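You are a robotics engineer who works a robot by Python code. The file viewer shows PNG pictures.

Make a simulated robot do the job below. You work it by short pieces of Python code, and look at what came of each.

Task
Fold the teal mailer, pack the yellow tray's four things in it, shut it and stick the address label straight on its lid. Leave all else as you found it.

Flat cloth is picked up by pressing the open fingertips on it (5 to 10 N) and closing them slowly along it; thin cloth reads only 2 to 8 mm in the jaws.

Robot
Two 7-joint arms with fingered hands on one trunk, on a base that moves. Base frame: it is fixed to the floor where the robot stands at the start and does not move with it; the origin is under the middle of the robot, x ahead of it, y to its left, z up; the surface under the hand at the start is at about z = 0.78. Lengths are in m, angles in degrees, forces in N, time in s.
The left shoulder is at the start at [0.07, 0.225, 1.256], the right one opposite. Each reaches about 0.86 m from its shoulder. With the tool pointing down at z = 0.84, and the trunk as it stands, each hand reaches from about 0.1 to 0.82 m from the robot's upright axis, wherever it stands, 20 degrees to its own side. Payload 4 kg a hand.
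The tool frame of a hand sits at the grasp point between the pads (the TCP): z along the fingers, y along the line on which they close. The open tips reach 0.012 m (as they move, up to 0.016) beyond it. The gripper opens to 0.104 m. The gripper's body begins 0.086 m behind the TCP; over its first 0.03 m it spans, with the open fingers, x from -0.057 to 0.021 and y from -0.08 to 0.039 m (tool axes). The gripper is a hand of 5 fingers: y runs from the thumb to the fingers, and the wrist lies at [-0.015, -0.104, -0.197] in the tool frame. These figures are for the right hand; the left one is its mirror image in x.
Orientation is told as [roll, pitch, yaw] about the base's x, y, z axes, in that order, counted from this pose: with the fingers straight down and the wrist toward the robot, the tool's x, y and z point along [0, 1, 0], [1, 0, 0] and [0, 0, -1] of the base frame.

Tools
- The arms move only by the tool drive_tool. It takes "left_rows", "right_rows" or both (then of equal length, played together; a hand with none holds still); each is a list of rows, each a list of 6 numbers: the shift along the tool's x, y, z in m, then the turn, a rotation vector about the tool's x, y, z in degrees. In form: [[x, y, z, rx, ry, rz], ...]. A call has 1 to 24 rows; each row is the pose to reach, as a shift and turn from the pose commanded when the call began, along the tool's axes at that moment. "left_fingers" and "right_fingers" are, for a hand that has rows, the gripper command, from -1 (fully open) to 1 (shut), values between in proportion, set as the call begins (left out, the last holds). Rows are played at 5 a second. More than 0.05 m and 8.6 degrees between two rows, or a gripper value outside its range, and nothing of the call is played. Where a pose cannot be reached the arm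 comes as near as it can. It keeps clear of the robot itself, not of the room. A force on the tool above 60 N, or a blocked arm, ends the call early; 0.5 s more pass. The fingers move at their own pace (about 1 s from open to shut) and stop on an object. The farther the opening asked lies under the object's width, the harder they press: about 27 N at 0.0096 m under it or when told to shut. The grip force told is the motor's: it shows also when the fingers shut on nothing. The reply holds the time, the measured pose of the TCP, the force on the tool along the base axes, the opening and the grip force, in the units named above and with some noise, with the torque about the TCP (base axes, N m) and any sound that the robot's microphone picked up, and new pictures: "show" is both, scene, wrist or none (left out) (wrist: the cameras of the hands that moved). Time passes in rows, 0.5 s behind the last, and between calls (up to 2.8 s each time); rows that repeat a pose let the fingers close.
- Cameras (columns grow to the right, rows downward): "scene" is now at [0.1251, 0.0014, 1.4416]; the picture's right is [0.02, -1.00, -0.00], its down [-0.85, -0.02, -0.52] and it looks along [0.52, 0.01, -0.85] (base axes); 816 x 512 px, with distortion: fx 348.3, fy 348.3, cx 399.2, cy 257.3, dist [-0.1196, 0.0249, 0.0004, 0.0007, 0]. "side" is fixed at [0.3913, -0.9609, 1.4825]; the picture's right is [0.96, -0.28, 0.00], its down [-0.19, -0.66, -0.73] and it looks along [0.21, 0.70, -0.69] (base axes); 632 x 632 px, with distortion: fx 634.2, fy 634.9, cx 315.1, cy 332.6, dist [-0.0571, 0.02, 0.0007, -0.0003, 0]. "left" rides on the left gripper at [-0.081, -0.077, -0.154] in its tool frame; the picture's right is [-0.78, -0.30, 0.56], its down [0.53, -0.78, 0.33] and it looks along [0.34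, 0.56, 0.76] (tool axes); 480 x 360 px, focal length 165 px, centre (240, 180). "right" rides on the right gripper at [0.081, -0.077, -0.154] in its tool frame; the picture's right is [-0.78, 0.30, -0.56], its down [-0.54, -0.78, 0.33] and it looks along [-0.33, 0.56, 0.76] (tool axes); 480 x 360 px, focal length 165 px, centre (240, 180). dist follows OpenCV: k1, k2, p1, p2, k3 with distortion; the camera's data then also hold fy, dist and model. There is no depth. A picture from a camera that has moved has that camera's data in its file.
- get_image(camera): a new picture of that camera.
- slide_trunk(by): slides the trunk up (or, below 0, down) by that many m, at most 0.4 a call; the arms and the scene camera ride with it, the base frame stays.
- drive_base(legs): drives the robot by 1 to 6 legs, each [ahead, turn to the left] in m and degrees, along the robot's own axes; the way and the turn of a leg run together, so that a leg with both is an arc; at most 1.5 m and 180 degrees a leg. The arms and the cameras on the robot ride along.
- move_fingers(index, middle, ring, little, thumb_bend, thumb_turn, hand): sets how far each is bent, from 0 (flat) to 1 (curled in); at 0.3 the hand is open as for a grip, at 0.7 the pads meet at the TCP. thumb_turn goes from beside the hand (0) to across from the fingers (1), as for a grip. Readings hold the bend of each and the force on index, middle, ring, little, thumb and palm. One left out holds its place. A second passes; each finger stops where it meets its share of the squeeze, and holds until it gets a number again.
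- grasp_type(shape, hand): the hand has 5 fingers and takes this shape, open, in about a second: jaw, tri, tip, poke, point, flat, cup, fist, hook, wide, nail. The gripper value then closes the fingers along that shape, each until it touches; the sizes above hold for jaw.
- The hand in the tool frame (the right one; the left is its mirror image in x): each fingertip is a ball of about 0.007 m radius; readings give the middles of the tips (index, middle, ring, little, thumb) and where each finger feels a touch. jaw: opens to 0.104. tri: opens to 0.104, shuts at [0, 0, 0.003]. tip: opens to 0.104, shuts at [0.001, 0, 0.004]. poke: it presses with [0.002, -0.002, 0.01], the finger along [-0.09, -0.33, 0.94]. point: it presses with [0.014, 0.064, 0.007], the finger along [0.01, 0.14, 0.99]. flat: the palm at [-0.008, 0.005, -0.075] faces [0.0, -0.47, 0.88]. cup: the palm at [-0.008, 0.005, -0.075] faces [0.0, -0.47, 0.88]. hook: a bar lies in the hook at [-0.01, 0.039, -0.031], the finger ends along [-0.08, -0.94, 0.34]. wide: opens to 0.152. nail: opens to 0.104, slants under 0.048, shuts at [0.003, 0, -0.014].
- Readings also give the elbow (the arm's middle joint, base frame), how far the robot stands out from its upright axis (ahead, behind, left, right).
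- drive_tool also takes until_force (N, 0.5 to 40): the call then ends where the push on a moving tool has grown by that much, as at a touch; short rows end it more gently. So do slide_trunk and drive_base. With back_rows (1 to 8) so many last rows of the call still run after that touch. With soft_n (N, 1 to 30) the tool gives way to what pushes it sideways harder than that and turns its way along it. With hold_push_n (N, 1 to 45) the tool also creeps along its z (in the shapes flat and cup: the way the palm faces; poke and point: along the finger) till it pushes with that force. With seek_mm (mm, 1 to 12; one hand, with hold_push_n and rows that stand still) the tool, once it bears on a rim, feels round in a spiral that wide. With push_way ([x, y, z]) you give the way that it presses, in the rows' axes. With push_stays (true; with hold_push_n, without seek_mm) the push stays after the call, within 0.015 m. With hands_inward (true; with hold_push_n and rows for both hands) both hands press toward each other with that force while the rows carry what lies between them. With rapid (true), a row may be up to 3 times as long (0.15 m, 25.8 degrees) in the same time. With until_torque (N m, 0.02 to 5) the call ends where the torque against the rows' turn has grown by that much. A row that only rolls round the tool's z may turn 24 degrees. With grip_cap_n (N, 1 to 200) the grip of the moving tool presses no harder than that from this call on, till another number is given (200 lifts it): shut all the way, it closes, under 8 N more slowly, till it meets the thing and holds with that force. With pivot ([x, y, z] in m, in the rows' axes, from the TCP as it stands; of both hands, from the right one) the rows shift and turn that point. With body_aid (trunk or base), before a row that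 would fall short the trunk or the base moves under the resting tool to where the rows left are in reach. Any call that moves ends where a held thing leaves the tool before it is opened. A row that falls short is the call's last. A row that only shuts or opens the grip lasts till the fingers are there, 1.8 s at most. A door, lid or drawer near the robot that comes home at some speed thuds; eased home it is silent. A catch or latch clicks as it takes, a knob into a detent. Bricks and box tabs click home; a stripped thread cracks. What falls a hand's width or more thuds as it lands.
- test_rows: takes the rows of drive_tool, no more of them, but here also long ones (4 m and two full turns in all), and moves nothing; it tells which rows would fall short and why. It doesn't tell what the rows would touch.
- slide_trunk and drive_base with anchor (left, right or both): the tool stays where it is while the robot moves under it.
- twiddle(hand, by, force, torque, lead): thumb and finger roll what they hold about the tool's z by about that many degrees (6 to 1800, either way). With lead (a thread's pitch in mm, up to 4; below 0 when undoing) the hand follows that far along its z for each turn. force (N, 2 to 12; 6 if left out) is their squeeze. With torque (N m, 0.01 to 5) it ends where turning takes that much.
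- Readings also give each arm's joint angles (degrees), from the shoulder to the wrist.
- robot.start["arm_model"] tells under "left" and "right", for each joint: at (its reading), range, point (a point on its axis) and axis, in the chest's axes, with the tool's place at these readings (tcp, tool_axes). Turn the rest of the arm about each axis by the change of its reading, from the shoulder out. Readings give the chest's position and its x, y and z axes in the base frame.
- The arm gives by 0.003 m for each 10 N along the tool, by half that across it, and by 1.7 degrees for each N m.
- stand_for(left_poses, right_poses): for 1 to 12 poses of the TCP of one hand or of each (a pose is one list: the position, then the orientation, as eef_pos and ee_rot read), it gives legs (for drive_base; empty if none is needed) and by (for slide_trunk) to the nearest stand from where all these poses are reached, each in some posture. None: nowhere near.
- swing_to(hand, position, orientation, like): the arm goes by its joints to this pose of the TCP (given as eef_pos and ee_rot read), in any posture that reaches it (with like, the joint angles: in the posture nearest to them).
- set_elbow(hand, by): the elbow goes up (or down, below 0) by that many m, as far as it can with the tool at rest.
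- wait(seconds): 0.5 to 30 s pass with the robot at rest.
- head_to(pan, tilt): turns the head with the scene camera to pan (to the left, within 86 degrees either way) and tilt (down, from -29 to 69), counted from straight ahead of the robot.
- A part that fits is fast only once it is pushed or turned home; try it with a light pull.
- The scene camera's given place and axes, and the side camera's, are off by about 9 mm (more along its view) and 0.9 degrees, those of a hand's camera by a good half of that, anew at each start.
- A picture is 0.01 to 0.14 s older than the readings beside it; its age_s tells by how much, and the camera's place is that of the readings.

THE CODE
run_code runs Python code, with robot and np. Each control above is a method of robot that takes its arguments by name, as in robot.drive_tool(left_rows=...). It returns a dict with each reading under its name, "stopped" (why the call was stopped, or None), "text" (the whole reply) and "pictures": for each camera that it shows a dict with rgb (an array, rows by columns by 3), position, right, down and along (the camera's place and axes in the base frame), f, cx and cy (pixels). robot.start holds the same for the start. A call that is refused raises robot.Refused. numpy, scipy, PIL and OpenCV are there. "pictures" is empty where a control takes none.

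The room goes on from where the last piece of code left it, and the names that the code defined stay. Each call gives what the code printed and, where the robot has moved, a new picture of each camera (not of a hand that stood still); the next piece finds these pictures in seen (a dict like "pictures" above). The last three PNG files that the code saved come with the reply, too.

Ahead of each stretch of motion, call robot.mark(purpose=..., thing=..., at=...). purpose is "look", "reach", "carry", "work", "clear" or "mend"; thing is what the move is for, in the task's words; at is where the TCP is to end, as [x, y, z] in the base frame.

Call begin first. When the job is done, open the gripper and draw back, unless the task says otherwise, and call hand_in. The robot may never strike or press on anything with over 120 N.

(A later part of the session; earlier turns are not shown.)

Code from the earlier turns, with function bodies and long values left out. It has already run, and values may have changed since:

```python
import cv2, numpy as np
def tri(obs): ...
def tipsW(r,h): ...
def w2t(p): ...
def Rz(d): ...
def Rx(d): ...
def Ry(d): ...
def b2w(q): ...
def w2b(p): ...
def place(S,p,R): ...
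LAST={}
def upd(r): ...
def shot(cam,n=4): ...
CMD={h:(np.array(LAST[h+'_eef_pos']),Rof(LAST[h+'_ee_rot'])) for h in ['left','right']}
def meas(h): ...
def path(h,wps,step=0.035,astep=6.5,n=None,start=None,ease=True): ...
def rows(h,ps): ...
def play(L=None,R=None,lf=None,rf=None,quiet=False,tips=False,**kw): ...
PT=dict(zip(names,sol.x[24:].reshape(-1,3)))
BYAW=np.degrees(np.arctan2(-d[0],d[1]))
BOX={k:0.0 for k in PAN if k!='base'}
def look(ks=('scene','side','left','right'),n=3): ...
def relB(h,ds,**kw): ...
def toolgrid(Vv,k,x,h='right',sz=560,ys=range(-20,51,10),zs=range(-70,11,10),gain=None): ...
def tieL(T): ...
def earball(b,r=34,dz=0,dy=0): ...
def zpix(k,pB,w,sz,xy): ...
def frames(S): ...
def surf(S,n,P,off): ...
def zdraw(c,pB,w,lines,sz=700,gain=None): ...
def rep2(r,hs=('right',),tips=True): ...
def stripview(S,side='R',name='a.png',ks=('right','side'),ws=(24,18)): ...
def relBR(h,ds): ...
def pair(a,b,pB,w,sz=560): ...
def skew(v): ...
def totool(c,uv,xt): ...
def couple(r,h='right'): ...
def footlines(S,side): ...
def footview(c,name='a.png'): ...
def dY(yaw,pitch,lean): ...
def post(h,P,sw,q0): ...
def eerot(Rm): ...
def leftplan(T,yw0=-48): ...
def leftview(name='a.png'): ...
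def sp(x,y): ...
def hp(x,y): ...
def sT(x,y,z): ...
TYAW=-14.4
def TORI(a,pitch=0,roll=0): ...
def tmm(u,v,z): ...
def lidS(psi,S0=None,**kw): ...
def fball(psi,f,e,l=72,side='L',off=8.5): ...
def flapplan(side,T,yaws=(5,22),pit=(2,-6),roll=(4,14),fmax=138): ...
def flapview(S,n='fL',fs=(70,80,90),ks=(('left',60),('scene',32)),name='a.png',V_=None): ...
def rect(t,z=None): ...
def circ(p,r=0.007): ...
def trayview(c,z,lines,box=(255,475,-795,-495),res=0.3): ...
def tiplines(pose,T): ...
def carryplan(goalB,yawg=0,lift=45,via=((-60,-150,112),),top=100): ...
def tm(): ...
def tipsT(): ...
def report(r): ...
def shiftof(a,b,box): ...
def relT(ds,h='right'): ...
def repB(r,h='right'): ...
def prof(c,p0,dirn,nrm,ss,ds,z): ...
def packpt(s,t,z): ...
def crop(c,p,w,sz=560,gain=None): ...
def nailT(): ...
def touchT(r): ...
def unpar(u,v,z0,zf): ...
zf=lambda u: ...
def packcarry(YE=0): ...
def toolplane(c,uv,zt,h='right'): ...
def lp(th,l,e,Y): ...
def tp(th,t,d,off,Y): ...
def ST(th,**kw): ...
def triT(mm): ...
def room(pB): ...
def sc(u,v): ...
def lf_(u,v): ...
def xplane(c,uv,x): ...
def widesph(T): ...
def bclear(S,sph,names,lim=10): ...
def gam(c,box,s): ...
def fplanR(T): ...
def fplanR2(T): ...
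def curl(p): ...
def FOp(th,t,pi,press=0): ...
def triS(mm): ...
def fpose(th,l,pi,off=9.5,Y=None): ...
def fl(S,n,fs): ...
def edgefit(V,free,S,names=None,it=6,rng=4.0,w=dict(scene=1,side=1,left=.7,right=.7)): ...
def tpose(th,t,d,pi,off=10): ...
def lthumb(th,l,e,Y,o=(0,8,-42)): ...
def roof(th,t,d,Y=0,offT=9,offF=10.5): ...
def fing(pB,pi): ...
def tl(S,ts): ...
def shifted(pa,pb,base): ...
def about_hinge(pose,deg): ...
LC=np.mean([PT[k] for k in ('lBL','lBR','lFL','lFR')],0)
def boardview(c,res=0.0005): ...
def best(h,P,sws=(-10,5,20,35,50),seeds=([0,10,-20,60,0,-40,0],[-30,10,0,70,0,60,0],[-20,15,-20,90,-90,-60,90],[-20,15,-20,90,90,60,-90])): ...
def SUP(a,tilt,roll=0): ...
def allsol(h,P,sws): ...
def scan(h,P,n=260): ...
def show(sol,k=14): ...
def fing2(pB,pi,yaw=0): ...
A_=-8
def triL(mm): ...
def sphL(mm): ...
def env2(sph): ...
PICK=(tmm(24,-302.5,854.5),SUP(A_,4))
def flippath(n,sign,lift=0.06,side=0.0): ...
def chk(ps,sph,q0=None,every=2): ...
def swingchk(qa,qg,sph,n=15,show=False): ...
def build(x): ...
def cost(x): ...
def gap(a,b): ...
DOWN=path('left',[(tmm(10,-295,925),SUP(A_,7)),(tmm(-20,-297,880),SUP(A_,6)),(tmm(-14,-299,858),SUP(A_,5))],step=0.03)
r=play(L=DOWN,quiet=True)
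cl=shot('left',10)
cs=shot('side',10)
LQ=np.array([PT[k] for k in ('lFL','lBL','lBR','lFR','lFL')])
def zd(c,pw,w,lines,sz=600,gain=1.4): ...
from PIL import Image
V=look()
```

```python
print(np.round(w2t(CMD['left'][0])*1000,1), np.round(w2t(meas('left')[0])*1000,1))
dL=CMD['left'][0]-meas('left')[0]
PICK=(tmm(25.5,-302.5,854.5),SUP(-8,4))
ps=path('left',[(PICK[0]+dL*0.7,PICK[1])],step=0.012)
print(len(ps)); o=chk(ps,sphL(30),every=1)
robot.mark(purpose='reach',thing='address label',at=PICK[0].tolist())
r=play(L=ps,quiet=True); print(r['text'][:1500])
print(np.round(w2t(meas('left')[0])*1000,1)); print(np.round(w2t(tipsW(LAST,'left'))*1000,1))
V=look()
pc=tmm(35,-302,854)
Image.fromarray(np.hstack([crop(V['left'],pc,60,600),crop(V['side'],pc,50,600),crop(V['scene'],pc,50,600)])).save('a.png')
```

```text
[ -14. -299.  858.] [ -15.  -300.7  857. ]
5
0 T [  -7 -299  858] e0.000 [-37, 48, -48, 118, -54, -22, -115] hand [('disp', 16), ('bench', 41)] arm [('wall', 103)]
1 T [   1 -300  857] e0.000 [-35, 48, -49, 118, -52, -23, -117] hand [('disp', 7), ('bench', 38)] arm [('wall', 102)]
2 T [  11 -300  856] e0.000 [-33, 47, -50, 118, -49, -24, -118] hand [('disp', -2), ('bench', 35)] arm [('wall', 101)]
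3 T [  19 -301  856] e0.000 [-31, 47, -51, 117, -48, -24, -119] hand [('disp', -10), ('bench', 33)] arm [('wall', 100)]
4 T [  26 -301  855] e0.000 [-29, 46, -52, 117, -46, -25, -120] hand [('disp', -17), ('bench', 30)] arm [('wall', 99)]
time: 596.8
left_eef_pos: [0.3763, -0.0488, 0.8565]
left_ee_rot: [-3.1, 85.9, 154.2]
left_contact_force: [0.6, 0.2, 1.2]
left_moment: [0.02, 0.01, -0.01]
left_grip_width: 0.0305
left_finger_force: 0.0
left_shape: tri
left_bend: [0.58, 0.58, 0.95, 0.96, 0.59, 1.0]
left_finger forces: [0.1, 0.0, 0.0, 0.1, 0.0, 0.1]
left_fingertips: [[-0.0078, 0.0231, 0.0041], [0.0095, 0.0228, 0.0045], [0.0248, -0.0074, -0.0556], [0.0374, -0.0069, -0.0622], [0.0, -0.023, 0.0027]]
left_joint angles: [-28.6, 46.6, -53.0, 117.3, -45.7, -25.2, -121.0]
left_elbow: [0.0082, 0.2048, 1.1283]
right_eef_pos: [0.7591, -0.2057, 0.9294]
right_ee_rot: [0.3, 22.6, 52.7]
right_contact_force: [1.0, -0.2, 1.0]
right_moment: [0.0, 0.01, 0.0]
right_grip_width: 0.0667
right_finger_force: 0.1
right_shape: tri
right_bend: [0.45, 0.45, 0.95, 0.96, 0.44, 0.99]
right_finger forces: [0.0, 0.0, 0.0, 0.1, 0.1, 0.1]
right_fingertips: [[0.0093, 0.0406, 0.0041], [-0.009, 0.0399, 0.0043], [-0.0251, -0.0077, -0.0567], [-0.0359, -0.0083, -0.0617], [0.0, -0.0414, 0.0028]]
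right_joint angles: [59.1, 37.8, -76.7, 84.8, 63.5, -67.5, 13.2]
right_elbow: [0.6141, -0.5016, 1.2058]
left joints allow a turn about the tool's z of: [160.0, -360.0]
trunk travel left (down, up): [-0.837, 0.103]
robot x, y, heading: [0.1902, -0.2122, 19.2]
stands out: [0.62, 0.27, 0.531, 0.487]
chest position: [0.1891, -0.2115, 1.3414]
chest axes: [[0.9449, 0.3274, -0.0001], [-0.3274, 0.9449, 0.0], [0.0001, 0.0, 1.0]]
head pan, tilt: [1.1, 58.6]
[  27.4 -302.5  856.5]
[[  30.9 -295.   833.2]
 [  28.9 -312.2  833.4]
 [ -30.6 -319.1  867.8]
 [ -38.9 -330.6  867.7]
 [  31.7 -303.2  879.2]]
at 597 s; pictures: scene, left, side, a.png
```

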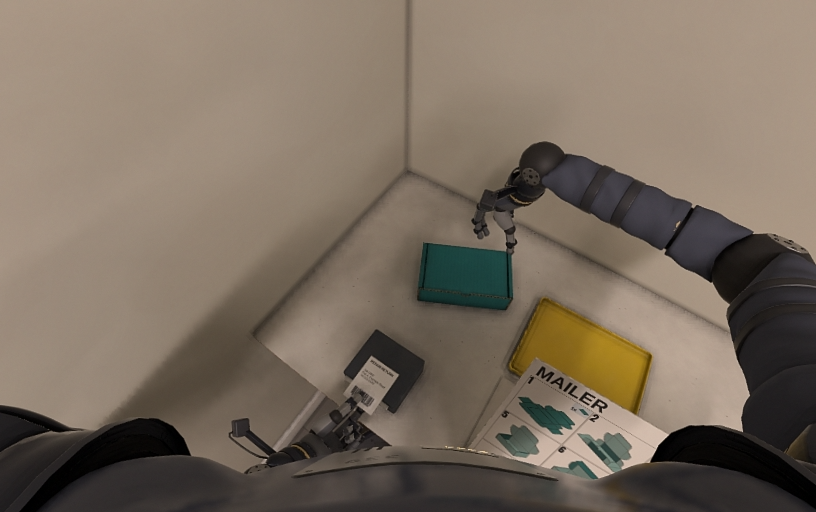

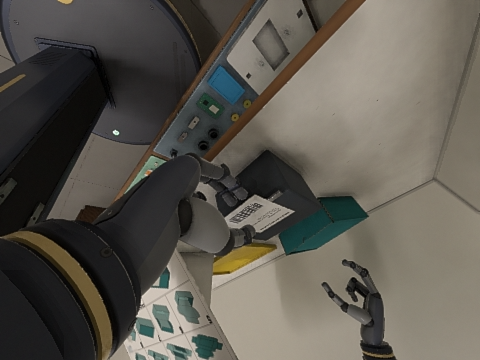

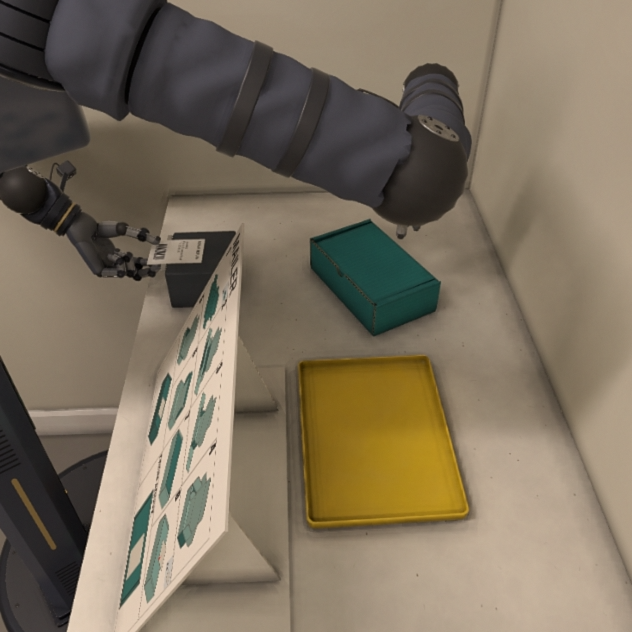

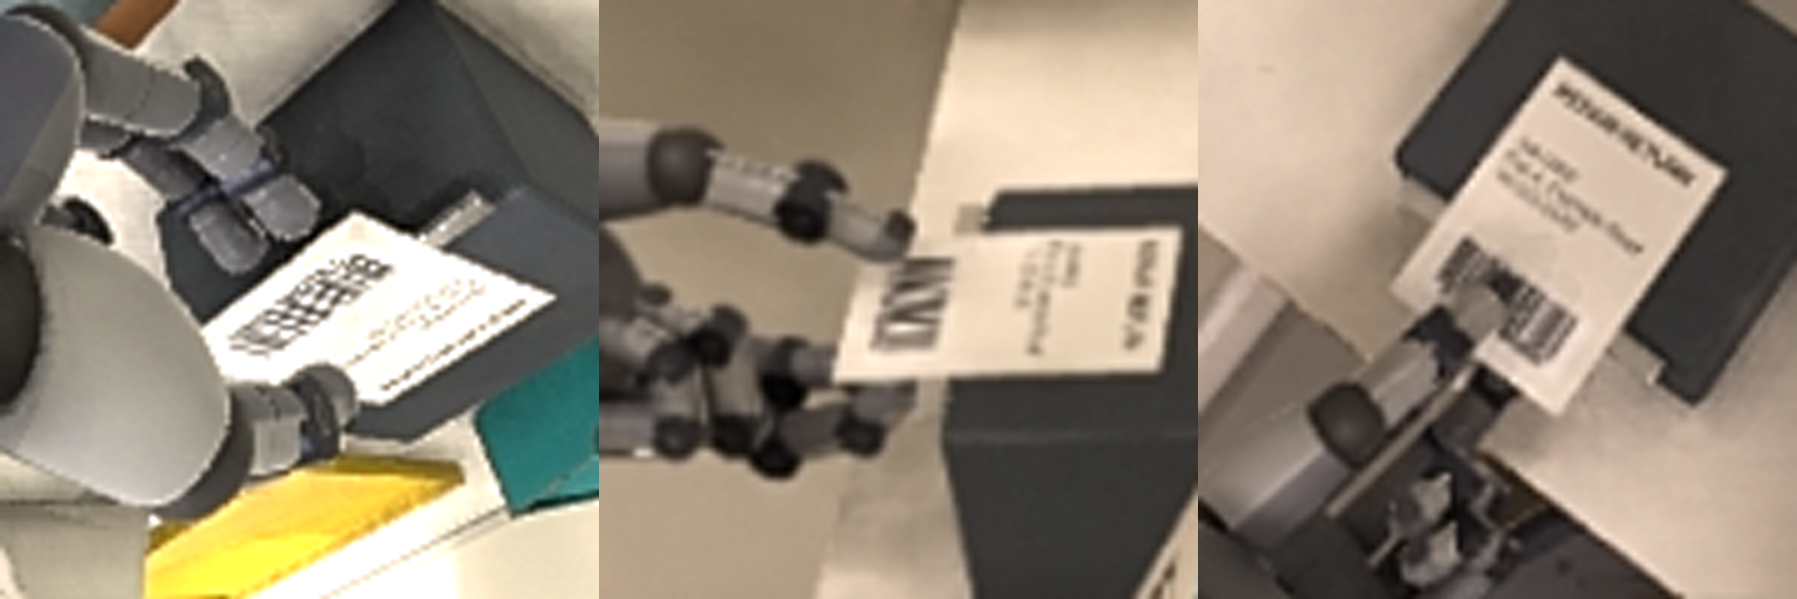

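```python
p=CMD['left'][0]+tmm(-0.6,0,-1.6)-tmm(0,0,0)
robot.mark(purpose='reach',thing='address label',at=p.tolist())
r=play(L=[(p,PICK[1])]*4,lf=1,grip_cap_n=15,quiet=True); print(r['text'][:900]); print(r['stopped'], r.get('left_touch'))
print(np.round(w2t(meas('left')[0])*1000,1)); print(np.round(w2t(tipsW(LAST,'left'))*1000,1))
V=look()
pc=tmm(55,-302,854)
LQc=np.array([PT[k] for k in ['lBL','lBR','lFR','lFL','lBL']])
Image.fromarray(np.vstack([zd(V['left'],pc,60,[(LQc,(255,0,0))]),zd(V['side'],pc,50,[(LQc,(255,0,0))])])).save('a.png')
```

```text
time: 598.1
left_eef_pos: [0.3756, -0.047, 0.855]
left_ee_rot: [-3.0, 85.6, 154.3]
left_contact_force: [-0.9, 0.6, 0.1]
left_mean force: [-0.37, 0.11, -0.14]
left_moment: [-0.01, -0.01, -0.01]
left_grip_width: 0.0
left_finger_force: 5.2
left_shape: tri
left_bend: [0.69, 0.7, 0.95, 0.96, 0.71, 1.0]
left_finger forces: [0.1, 0.4, 0.1, 0.1, 1.3, 0.1]
left_fingertips: [[-0.0091, 0.0064, 0.0034], [0.0085, 0.0052, 0.005], [0.0248, -0.0074, -0.0556], [0.0374, -0.0069, -0.0622], [0.0006, -0.0089, 0.0042]]
left_touch: [-, [0.0076, -0.0016, 0.0047], -, -, [-0.0005, -0.0029, 0.0042]]
left_joint angles: [-28.7, 46.7, -52.8, 117.0, -46.0, -24.9, -120.7]
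left_elbow: [0.008, 0.2066, 1.1261]
right_eef_pos: [0.759, -0.2056, 0.9294]
right_ee_rot: [0.3, 22.6, 52.7]
right_contact_force: [-0.2, 0.8, 0.1]
right_mean force: [0.23, 0.31, -0.08]
right_moment: [0.0, 0.0, 0.0]
right_grip_width: 0.0667
right_finger
None [None, [0.0076, -0.0016, 0.0047], None, None, [-0.0005, -0.0029, 0.0042]]
[  26.3 -300.9  855. ]
[[  30.4 -292.3  848.4]
 [  29.6 -310.   849.4]
 [ -31.6 -317.6  866.5]
 [ -40.  -329.1  866.5]
 [  31.  -302.3  863.5]]
at 598 s; pictures: scene, left, side, a.png
```

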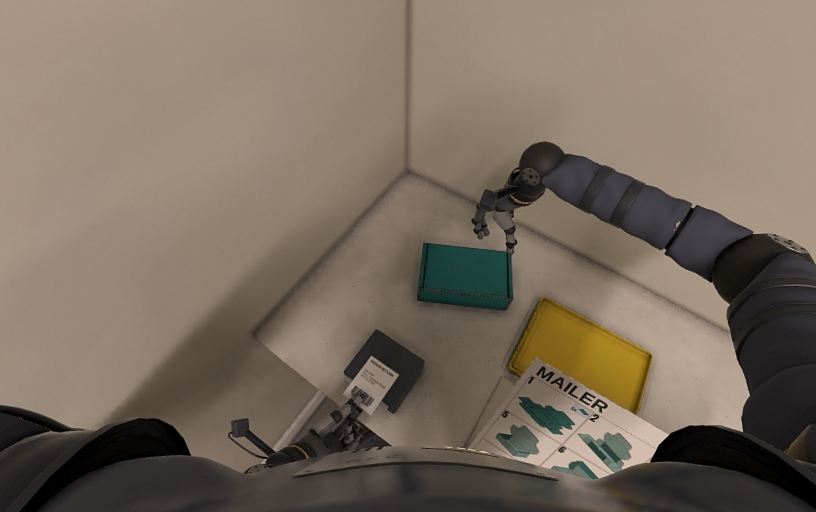

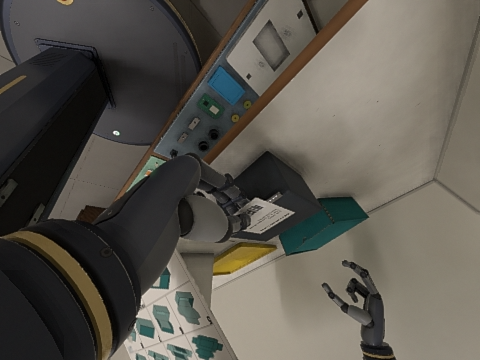

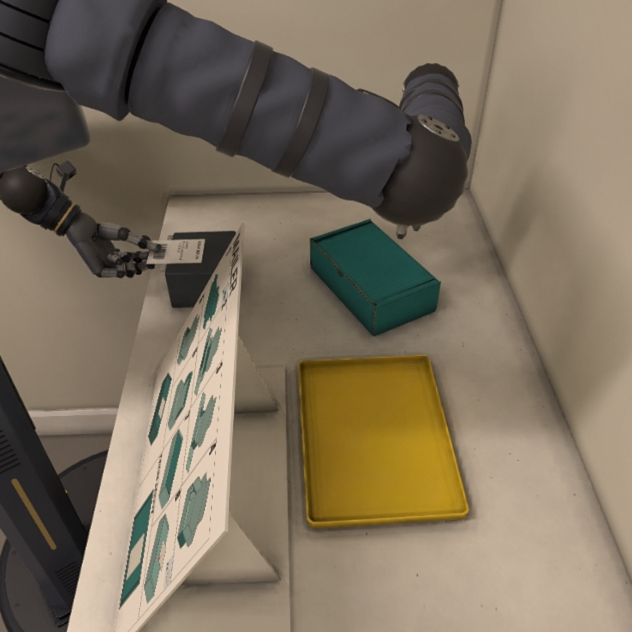

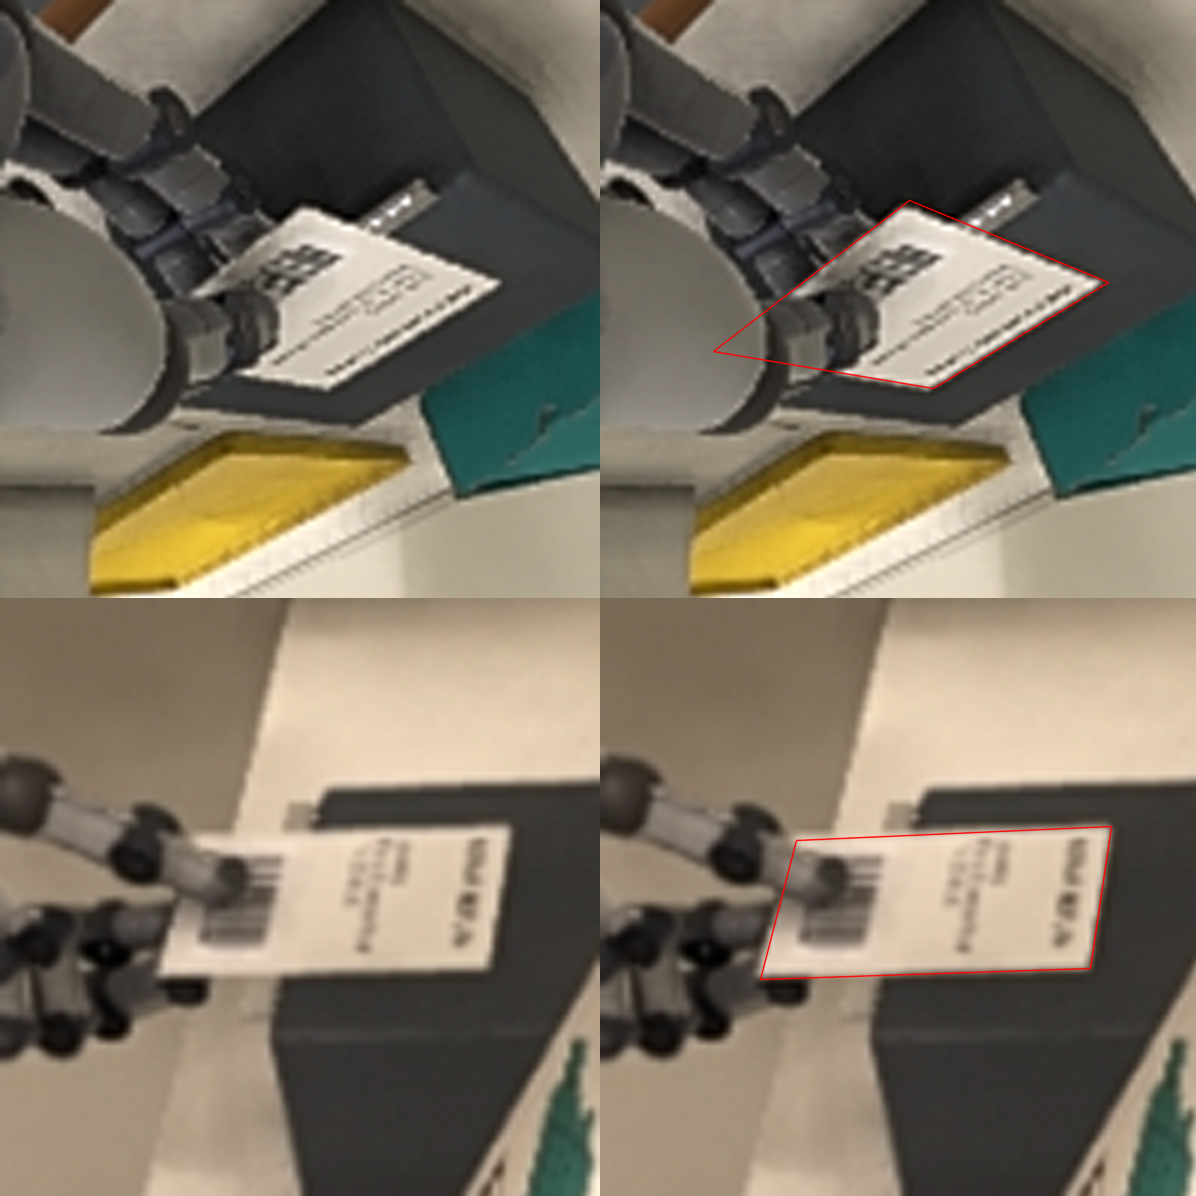

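```python
r=robot.wait(seconds=0.6); upd(r); print(r['text'][:760])
```

```text
time: 598.7
left_eef_pos: [0.3762, -0.0477, 0.8547]
left_ee_rot: [-4.0, 85.8, 153.2]
left_contact_force: [1.6, 0.0, 0.1]
left_mean force: [0.14, -0.88, -0.05]
left_moment: [0.0, -0.01, 0.03]
left_grip_width: 0.0
left_finger_force: 15.0
left_shape: tri
left_bend: [0.71, 0.71, 0.98, 0.99, 0.71, 1.0]
left_finger forces: [4.3, 7.1, 0.0, 0.0, 12.0, 0.1]
left_fingertips: [[-0.0074, 0.0035, 0.0019], [0.0068, 0.0035, 0.0041], [0.0248, -0.0064, -0.0587], [0.036, -0.0068, -0.0652], [0.0, -0.0057, 0.0022]]
left_touch: [[-0.0082, -0.0008, 0.002], [0.0069, -0.001, 0.0043], -, -, [0.0002, -0.001, 0.003]]
left_joint angles: [-28.6, 46.6, -52.9, 117.1, -46.0, -25.0, -120.8]
left_elbow: [0.0067, 0.2038, 1.1295]
right_eef_pos: [0.7591, -0.2058, 0.9294]
right_ee_rot: [
at 599 s; pictures: scene, side
```

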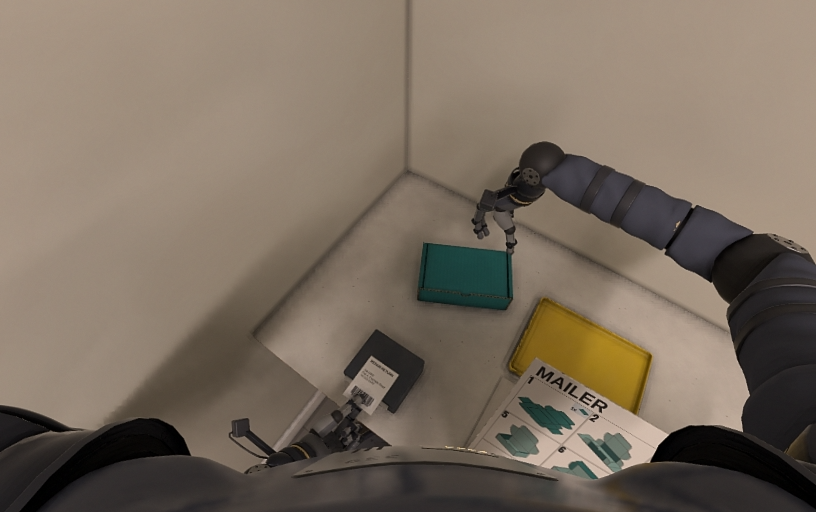

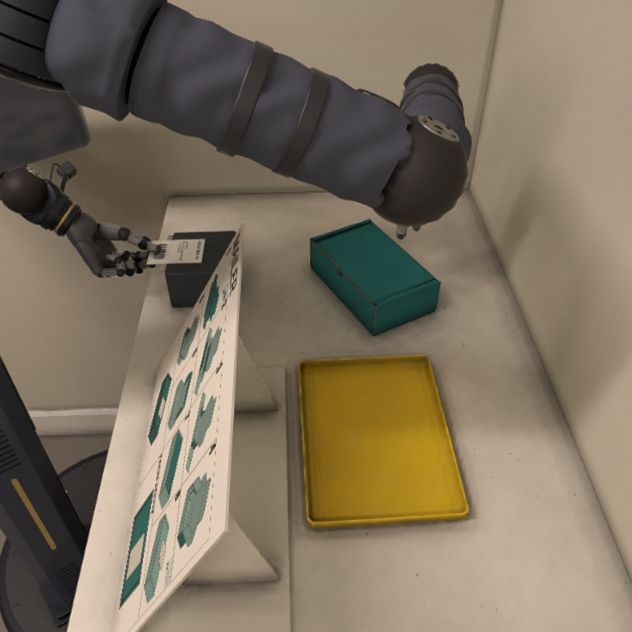

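```python
p0=CMD['left'][0]; dT=lambda u,v,z: tmm(u,v,z)-tmm(0,0,0)
ps=path('left',[(p0+dT(-6,0,5),SUP(-8,5)),(p0+dT(-10,0,28),SUP(-8,6))],step=0.005)
print(len(ps))
robot.mark(purpose='work',thing='address label',at=ps[-1][0].tolist())
r=play(L=ps,until_force=9,quiet=True); print(r['stopped']); print(r['text'][:760])
print(np.round(w2t(meas('left')[0])*1000,1))
V=look()
pc=tmm(55,-302,870)
Image.fromarray(np.hstack([crop(V['left'],pc,70,600),crop(V['side'],pc,50,600),crop(V['scene'],pc,50,600)])).save('a.png')
```

```text
8
None
time: 600.7
left_eef_pos: [0.3658, -0.0442, 0.8817]
left_ee_rot: [-3.0, 84.2, 154.3]
left_contact_force: [-0.6, 1.1, 0.1]
left_moment: [-0.02, 0.04, -0.01]
left_grip_width: 0.0
left_finger_force: 14.8
left_shape: tri
left_bend: [0.71, 0.71, 1.0, 1.0, 0.71, 1.0]
left_finger forces: [4.9, 8.2, 0.1, 0.1, 13.2, 0.0]
left_fingertips: [[-0.0075, 0.0049, 0.003], [0.0062, 0.0033, 0.0047], [0.0243, -0.0052, -0.067], [0.0374, -0.0055, -0.071], [-0.0006, -0.0061, 0.0017]]
left_touch: [[-0.008, 0.0006, 0.003], [0.0062, -0.0013, 0.003], -, -, [0.0, -0.0004, 0.0032]]
left_joint angles: [-29.6, 51.0, -54.4, 123.9, -42.8, -29.9, -123.0]
left_elbow: [0.0058, 0.2272, 1.1443]
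right_eef_pos: [0.7591, -0.2056, 0.9294]
right_ee_rot: [0.3, 22.6, 52.7]
right_contact_force: 
[  16.1 -300.6  881.7]
at 601 s; pictures: scene, left, side, a.png
```

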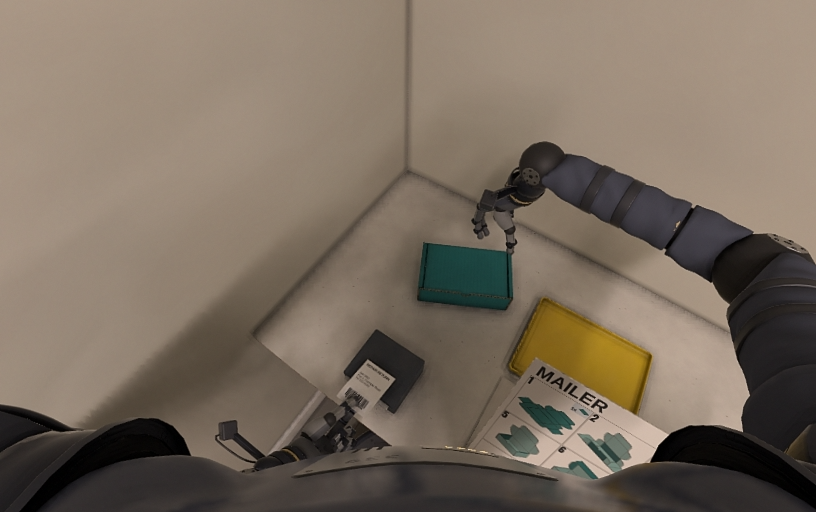

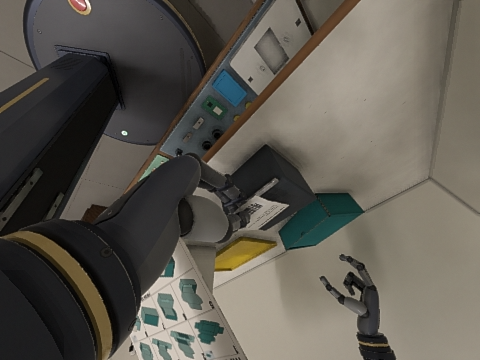

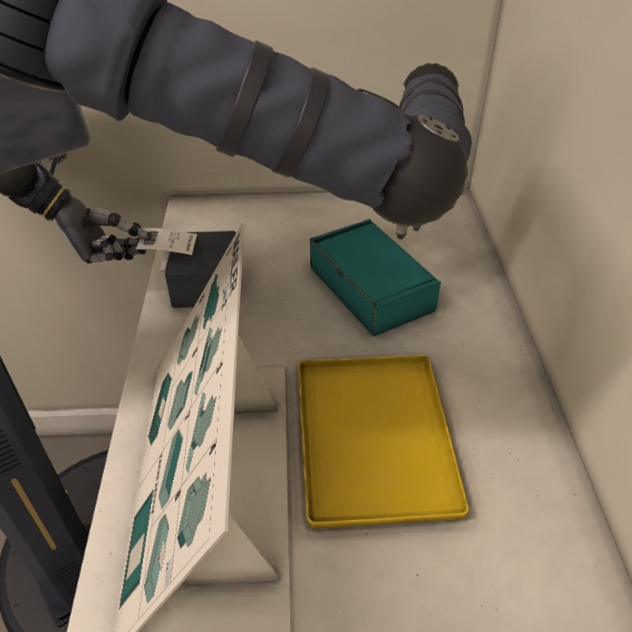

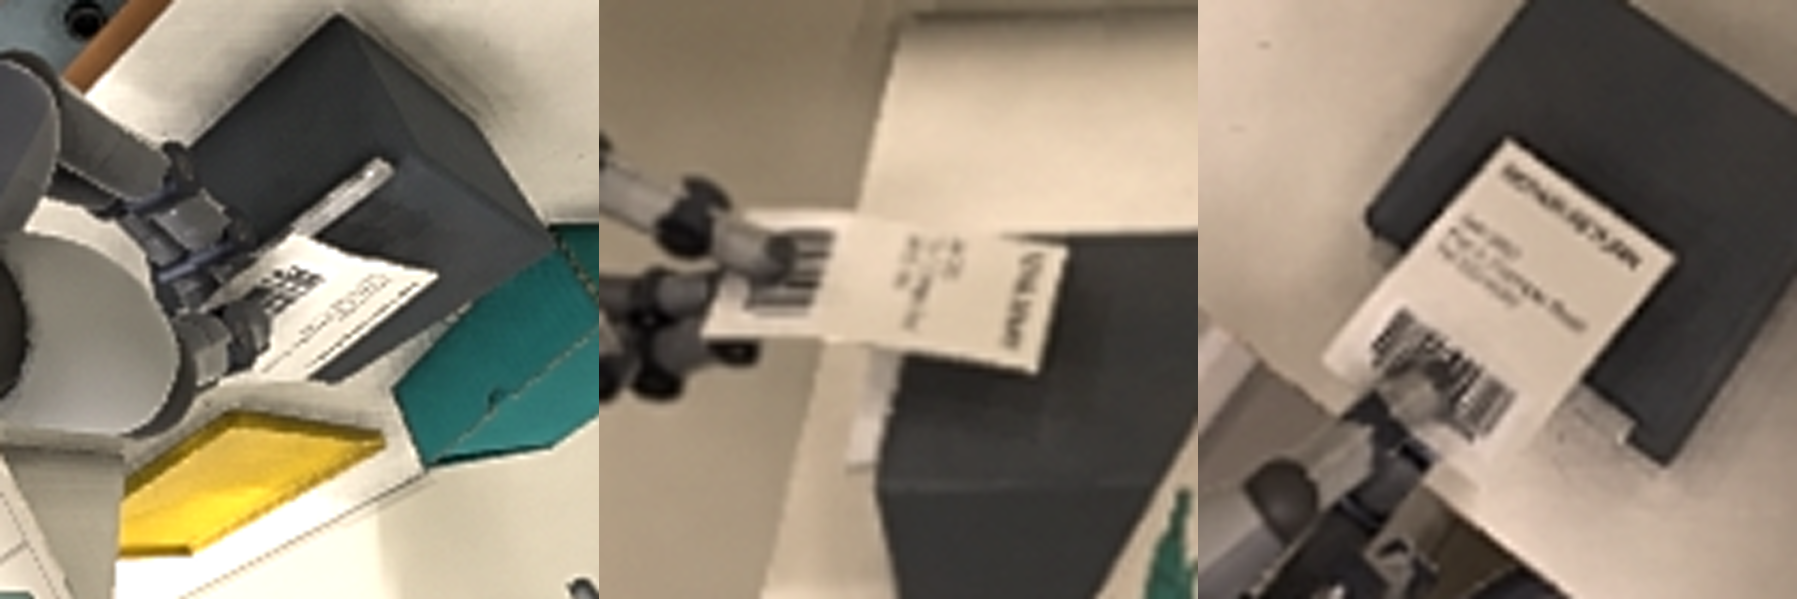

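```python
def gridcrop(c,box,s,step=10,gain=1.2):
    x0,y0,x1,y1=box
    im=cv2.resize(np.clip(c['rgb'][y0:y1,x0:x1]*gain,0,255).astype(np.uint8),None,fx=s,fy=s,interpolation=cv2.INTER_CUBIC)
    for x in range((x0//step+1)*step,x1,step):
        cv2.putText(im,str(x),(int((x-x0+.5)*s)-12,12),0,0.4,(255,255,0),1)
        for y in range((y0//step+1)*step,y1,step):
            cv2.drawMarker(im,(int((x-x0+.5)*s),int((y-y0+.5)*s)),(255,0,0),cv2.MARKER_CROSS,5,1)
    for y in range((y0//step+1)*step,y1,step): cv2.putText(im,str(y),(2,int((y-y0+.5)*s)+4),0,0.4,(255,255,0),1)
    return im
Image.fromarray(np.hstack([gridcrop(V['side'],(128,205,208,275),10,gain=1.0),gridcrop(V['scene'],(328,350,408,420),10)])).save('a.png')
Image.fromarray(gridcrop(V['left'],(220,175,300,245),10,gain=1.0)).save('b.png')
```

```text
at 601 s; pictures: a.png, b.png
```

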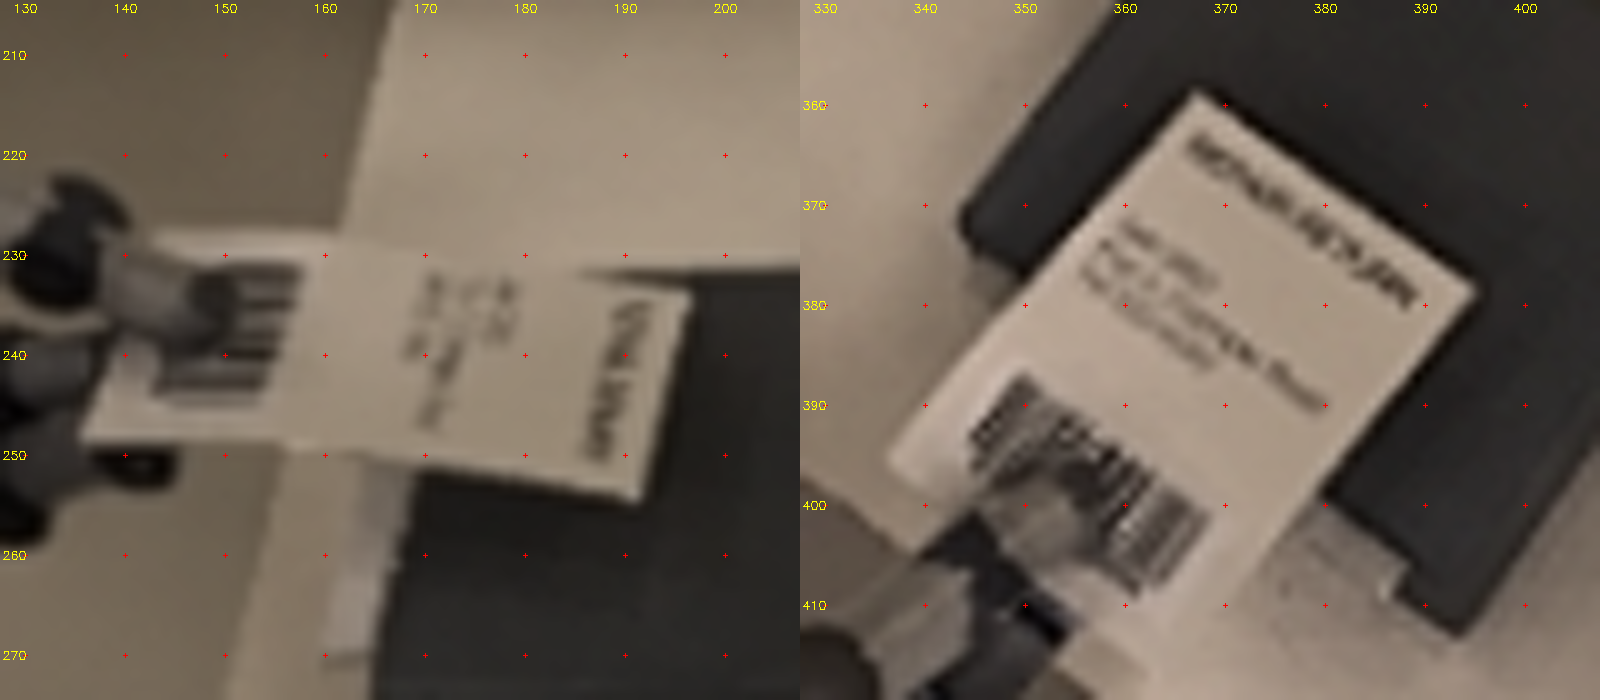

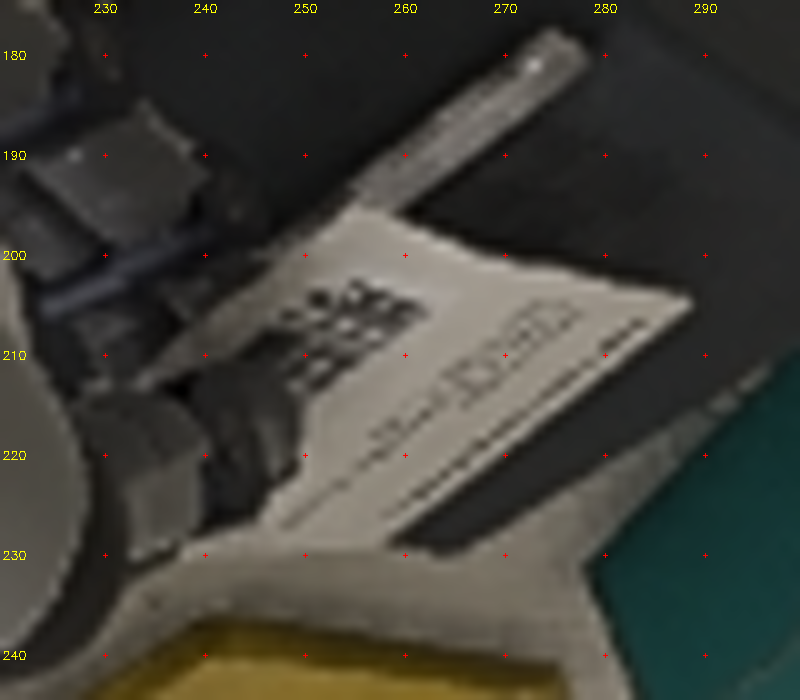

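```python
obs={'BL':[('side',(196.8,233.8)),('scene',(367.0,358.3)),('left',(289.3,204.6))],
'BR':[('side',(191.3,254.7)),('scene',(395.3,378.6))],
'FR':[('side',(135.2,248.6)),('scene',(363.2,417.0))],
'FL':[('scene',(335.8,395.5)),('left',(255.5,194.5)),('side',(142.5,227.5))],
'KL':[('left',(266.5,200.0)),('side',(157,227.3))]}
LP={}
for k,o_ in obs.items():
    p,e=tri([(V[c],uv) for c,uv in o_]); LP[k]=p; pm,Rm=meas('left'); print(k,np.round(w2t(p)*1000,1),e,'tool',np.round(Rm.T@(p-pm)*1000,1))
```

```text
BL [  97.3 -270.4  866.1] [array([0., 0.]), array([0.2, 0.5]), array([ 0.8, -0.1])] tool [-41.6   8.1  77.2]
BR [  95.9 -337.2  871.6] [array([ 0.2, -0.1]), array([-0. ,  0.2])] tool [24.7  1.4 84.8]
FR [   6.9 -331.4  883.1] [array([ 0.5, -0.2]), array([-0.1,  0.5])] tool [31.8 -1.1 -4.8]
FL [   7.8 -268.1  880.4] [array([-0.2,  0.4]), array([0.4, 0.3]), array([0.3, 0.1])] tool [-31.    2.8 -12.7]
KL [  31.  -269.3  879.7] [array([1.1, 0.4]), array([-0.5,  0.6])] tool [-33.2   1.1  10.4]
at 601 s; pictures: none, as the robot has not moved
```

```python
pm,Rm=meas('left'); LT={k:Rm.T@(p-pm) for k,p in LP.items()}
lat=(LT['BL']-LT['BR'])+(LT['FL']-LT['FR']); lat/=np.linalg.norm(lat)
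lon=(LT['BL']+LT['BR']-LT['FL']-LT['FR']); lon/=np.linalg.norm(lon)
print(lat,lon,np.degrees(np.arcsin(lat@lon)))
def labframe(lat,lon):
    n=np.cross(lon,lat); n/=np.linalg.norm(n); y2=np.cross(n,lon); y=lat+y2; y/=np.linalg.norm(y); return np.c_[np.cross(y,n),y,n]
LF=labframe(lat,lon)   # label chord frame in tool axes
def RLAB(pitch,yaw=0,roll=0): return Rz(BYAW+yaw)@Ry(pitch)@Rx(roll)@LF.T
fe=(LT['BL']+LT['BR'])/2
print('far edge in tool',fe*1000)
RPL=RLAB(26,0,0)
print('tool z in box',Rz(-BYAW)@RPL[:,2],'y',Rz(-BYAW)@RPL[:,1])
HOV=(b2w((45,-19.5,82))-RPL@fe,RPL); print('hover TCP',w2b(HOV[0]))
labS=np.array([[*(LT['FL']*(1-a)*(1-b)+LT['FR']*(1-a)*b+LT['BL']*a*(1-b)+LT['BR']*a*b),0.002] for a in np.linspace(0,1,6) for b in np.linspace(0,1,5)])
wp=[(tmm(40,-303,915),SUP(-6,6)),(tmm(190,-325,940),SUP(A_+15,13)),HOV]
ps=path('left',wp,step=0.04,astep=6.5); print(len(ps))
o=chk(ps,sphL(3),every=1)
RS=place(triS(67),*meas('right'))
for p in ps: print(gap(place(labS,*p),RS),gap(place(sphL(3),*p),RS),sorted(env2(place(labS,*p)).items(),key=lambda x:x[1])[:2])
print(robot.test_rows(left_rows=rows('left',ps))['text'])
```

```text
[-0.98958261  0.08042421 -0.11940777] [-0.0979173   0.04347705  0.99424441] -1.0500981304162593
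far edge in tool [-8.45454806  4.75652605 81.04026343]
tool z in box [ 0.90816088 -0.11031031 -0.40382601] y [-0.3967621   0.08083282 -0.91435545]
hover TCP [-27.83911438 -19.32002165 118.8247097 ]
12
0 T [  30 -302  906] e0.000 [-27, 51, -56, 129, -37, -36, -127] hand [('disp', 21), ('bench', 89)] arm [('wall', 75)]
1 T [  49 -304  919] e0.000 [-24, 49, -58, 131, -32, -42, -131] hand [('disp', 27), ('bench', 102)] arm [('wall', 79)]
2 T [  76 -307  927] e0.000 [-19, 44, -59, 132, -27, -49, -135] hand [('disp', 36), ('bench', 111)] arm [('wall', 91)]
3 T [ 110 -312  933] e0.000 [-14, 36, -60, 132, -22, -58, -139] hand [('disp', 44), ('bench', 119)] arm [('wall', 111)]
4 T [ 149 -319  938] e0.000 [-9, 28, -60, 129, -19, -66, -142] hand [('disp', 50), ('bench', 125)] arm [('wall', 138)]
5 T [ 189 -325  940] e0.000 [-5, 19, -59, 124, -18, -72, -144] hand [('disp', 53), ('board', 119)] arm [('wall', 165)]
6 T [ 226 -331  938] e0.000 [-1, 11, -58, 118, -17, -77, -144] hand [('disp', 57), ('board', 108)] arm [('board', 153)]
7 T [ 262 -336  934] e0.000 [3, 5, -57, 111, -16, -80, -144] hand [('disp', 64), ('box', 86)] arm [('board', 120)]
8 T [ 294 -342  927] e0.000 [7, -1, -56, 103, -16, -81, -144] hand [('box', 68), ('disp', 74)] arm [('board', 92)]
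9 T [ 324 -346  919] e0.000 [10, -7, -55, 95, -16, -81, -142] hand [('box', 51), ('board', 74)] arm [('board', 73)]
10 T [ 350 -351  909] e0.000 [13, -11, -54, 86, -16, -80, -141] hand [('box', 38), ('board', 65)] arm [('board', 65)]
11 T [ 375 -355  899] e0.000 [17, -16, -52, 77, -16, -78, -139] hand [('box', 27), ('board', 65)] arm [('board', 65)]
303 350 [('disp', 33), ('bench', 108)]
281 327 [('disp', 44), ('bench', 119)]
256 300 [('disp', 50), ('bench', 125)]
227 267 [('disp', 60), ('box', 119)]
188 233 [('disp', 71), ('box', 93)]
150 202 [('box', 73), ('disp', 83)]
116 178 [('box', 61), ('disp', 94)]
88 150 [('box', 54), ('disp', 112)]
61 118 [('box', 45), ('bench', 112)]
41 90 [('box', 35), ('bench', 102)]
33 68 [('box', 24), ('bench', 91)]
35 51 [('box', 12), ('bench', 79)]
every row is in reach
left fingertips at the last pose, as now bent (base frame): [[0.7, -0.18, 0.894], [0.703, -0.194, 0.895], [0.644, -0.219, 0.93], [0.641, -0.232, 0.933], [0.705, -0.187, 0.905]]
at 601 s; pictures: scene, side
```

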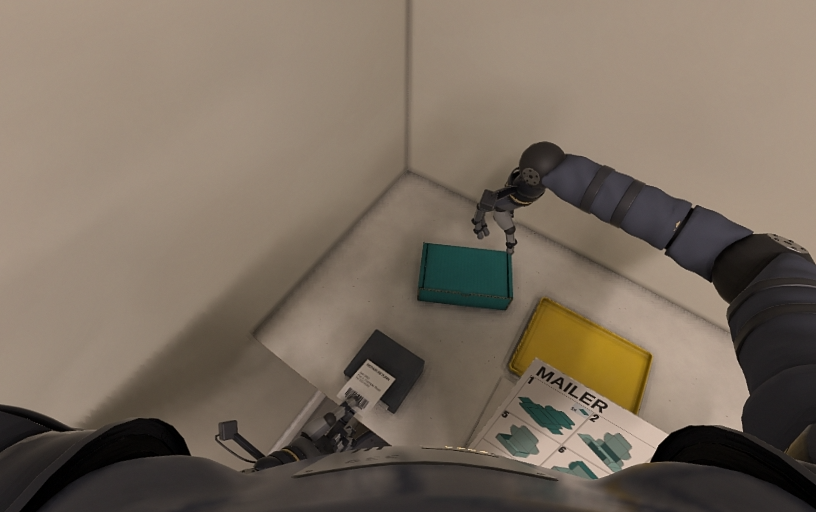

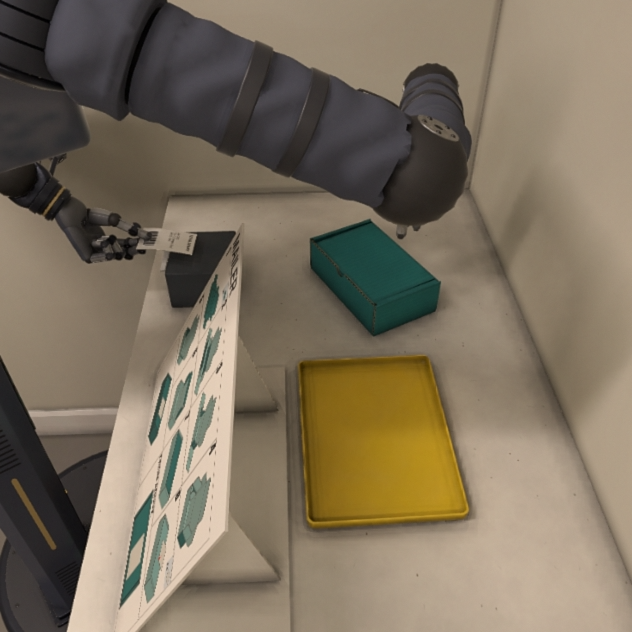

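```python
HOV=(b2w((43,-19.5,86))-RPL@fe,RPL)
wp=[(tmm(40,-303,915),SUP(-6,6)),(tmm(190,-325,942),SUP(A_+15,13)),HOV]
ps=path('left',wp,step=0.033,astep=5.5); print(len(ps))
robot.mark(purpose='carry',thing='address label',at=HOV[0].tolist())
r=play(L=ps,quiet=True); print(r['stopped']); repB(r,'left')
V=look()
pc=b2w((0,-20,90))
Image.fromarray(np.vstack([np.hstack([crop(V['left'],pc,70,600),crop(V['side'],pc,70,600)]),np.hstack([crop(V['scene'],pc,60,600),crop(V['right'],pc,90,600)])])).save('a.png')
```

```text
15
stopped in row 1 (left hand): the arm was blocked; the commanded pose is now the measured one
t 602.4 stop stopped in row 1 (left hand): the arm was blocked; the commanded pose is now the measured one  ['the left forearm leant on something, up to 22 N'] 
  TCP B [-322.8  193.9   99.8] ypr [140.9  84.3  -3.4] F [ 0.15 -0.24 -0.6 ] w 0.0 grip 14.8 ff [4.9, 8.1, 0.0, 0.0, 13.3, 0.0] sw 9 ('wall', 10) 
  tips B [[-316.4, 198.5, 94.7], [-323.7, 185.7, 96.6], [-320.6, 193.0, 105.7]] 
  touch [[-9.6, 0.2, 3.2], [6.2, -1.2, 3.3], None, None, [-0.2, -1.2, 2.8]]
at 602 s; pictures: scene, side, a.png
```

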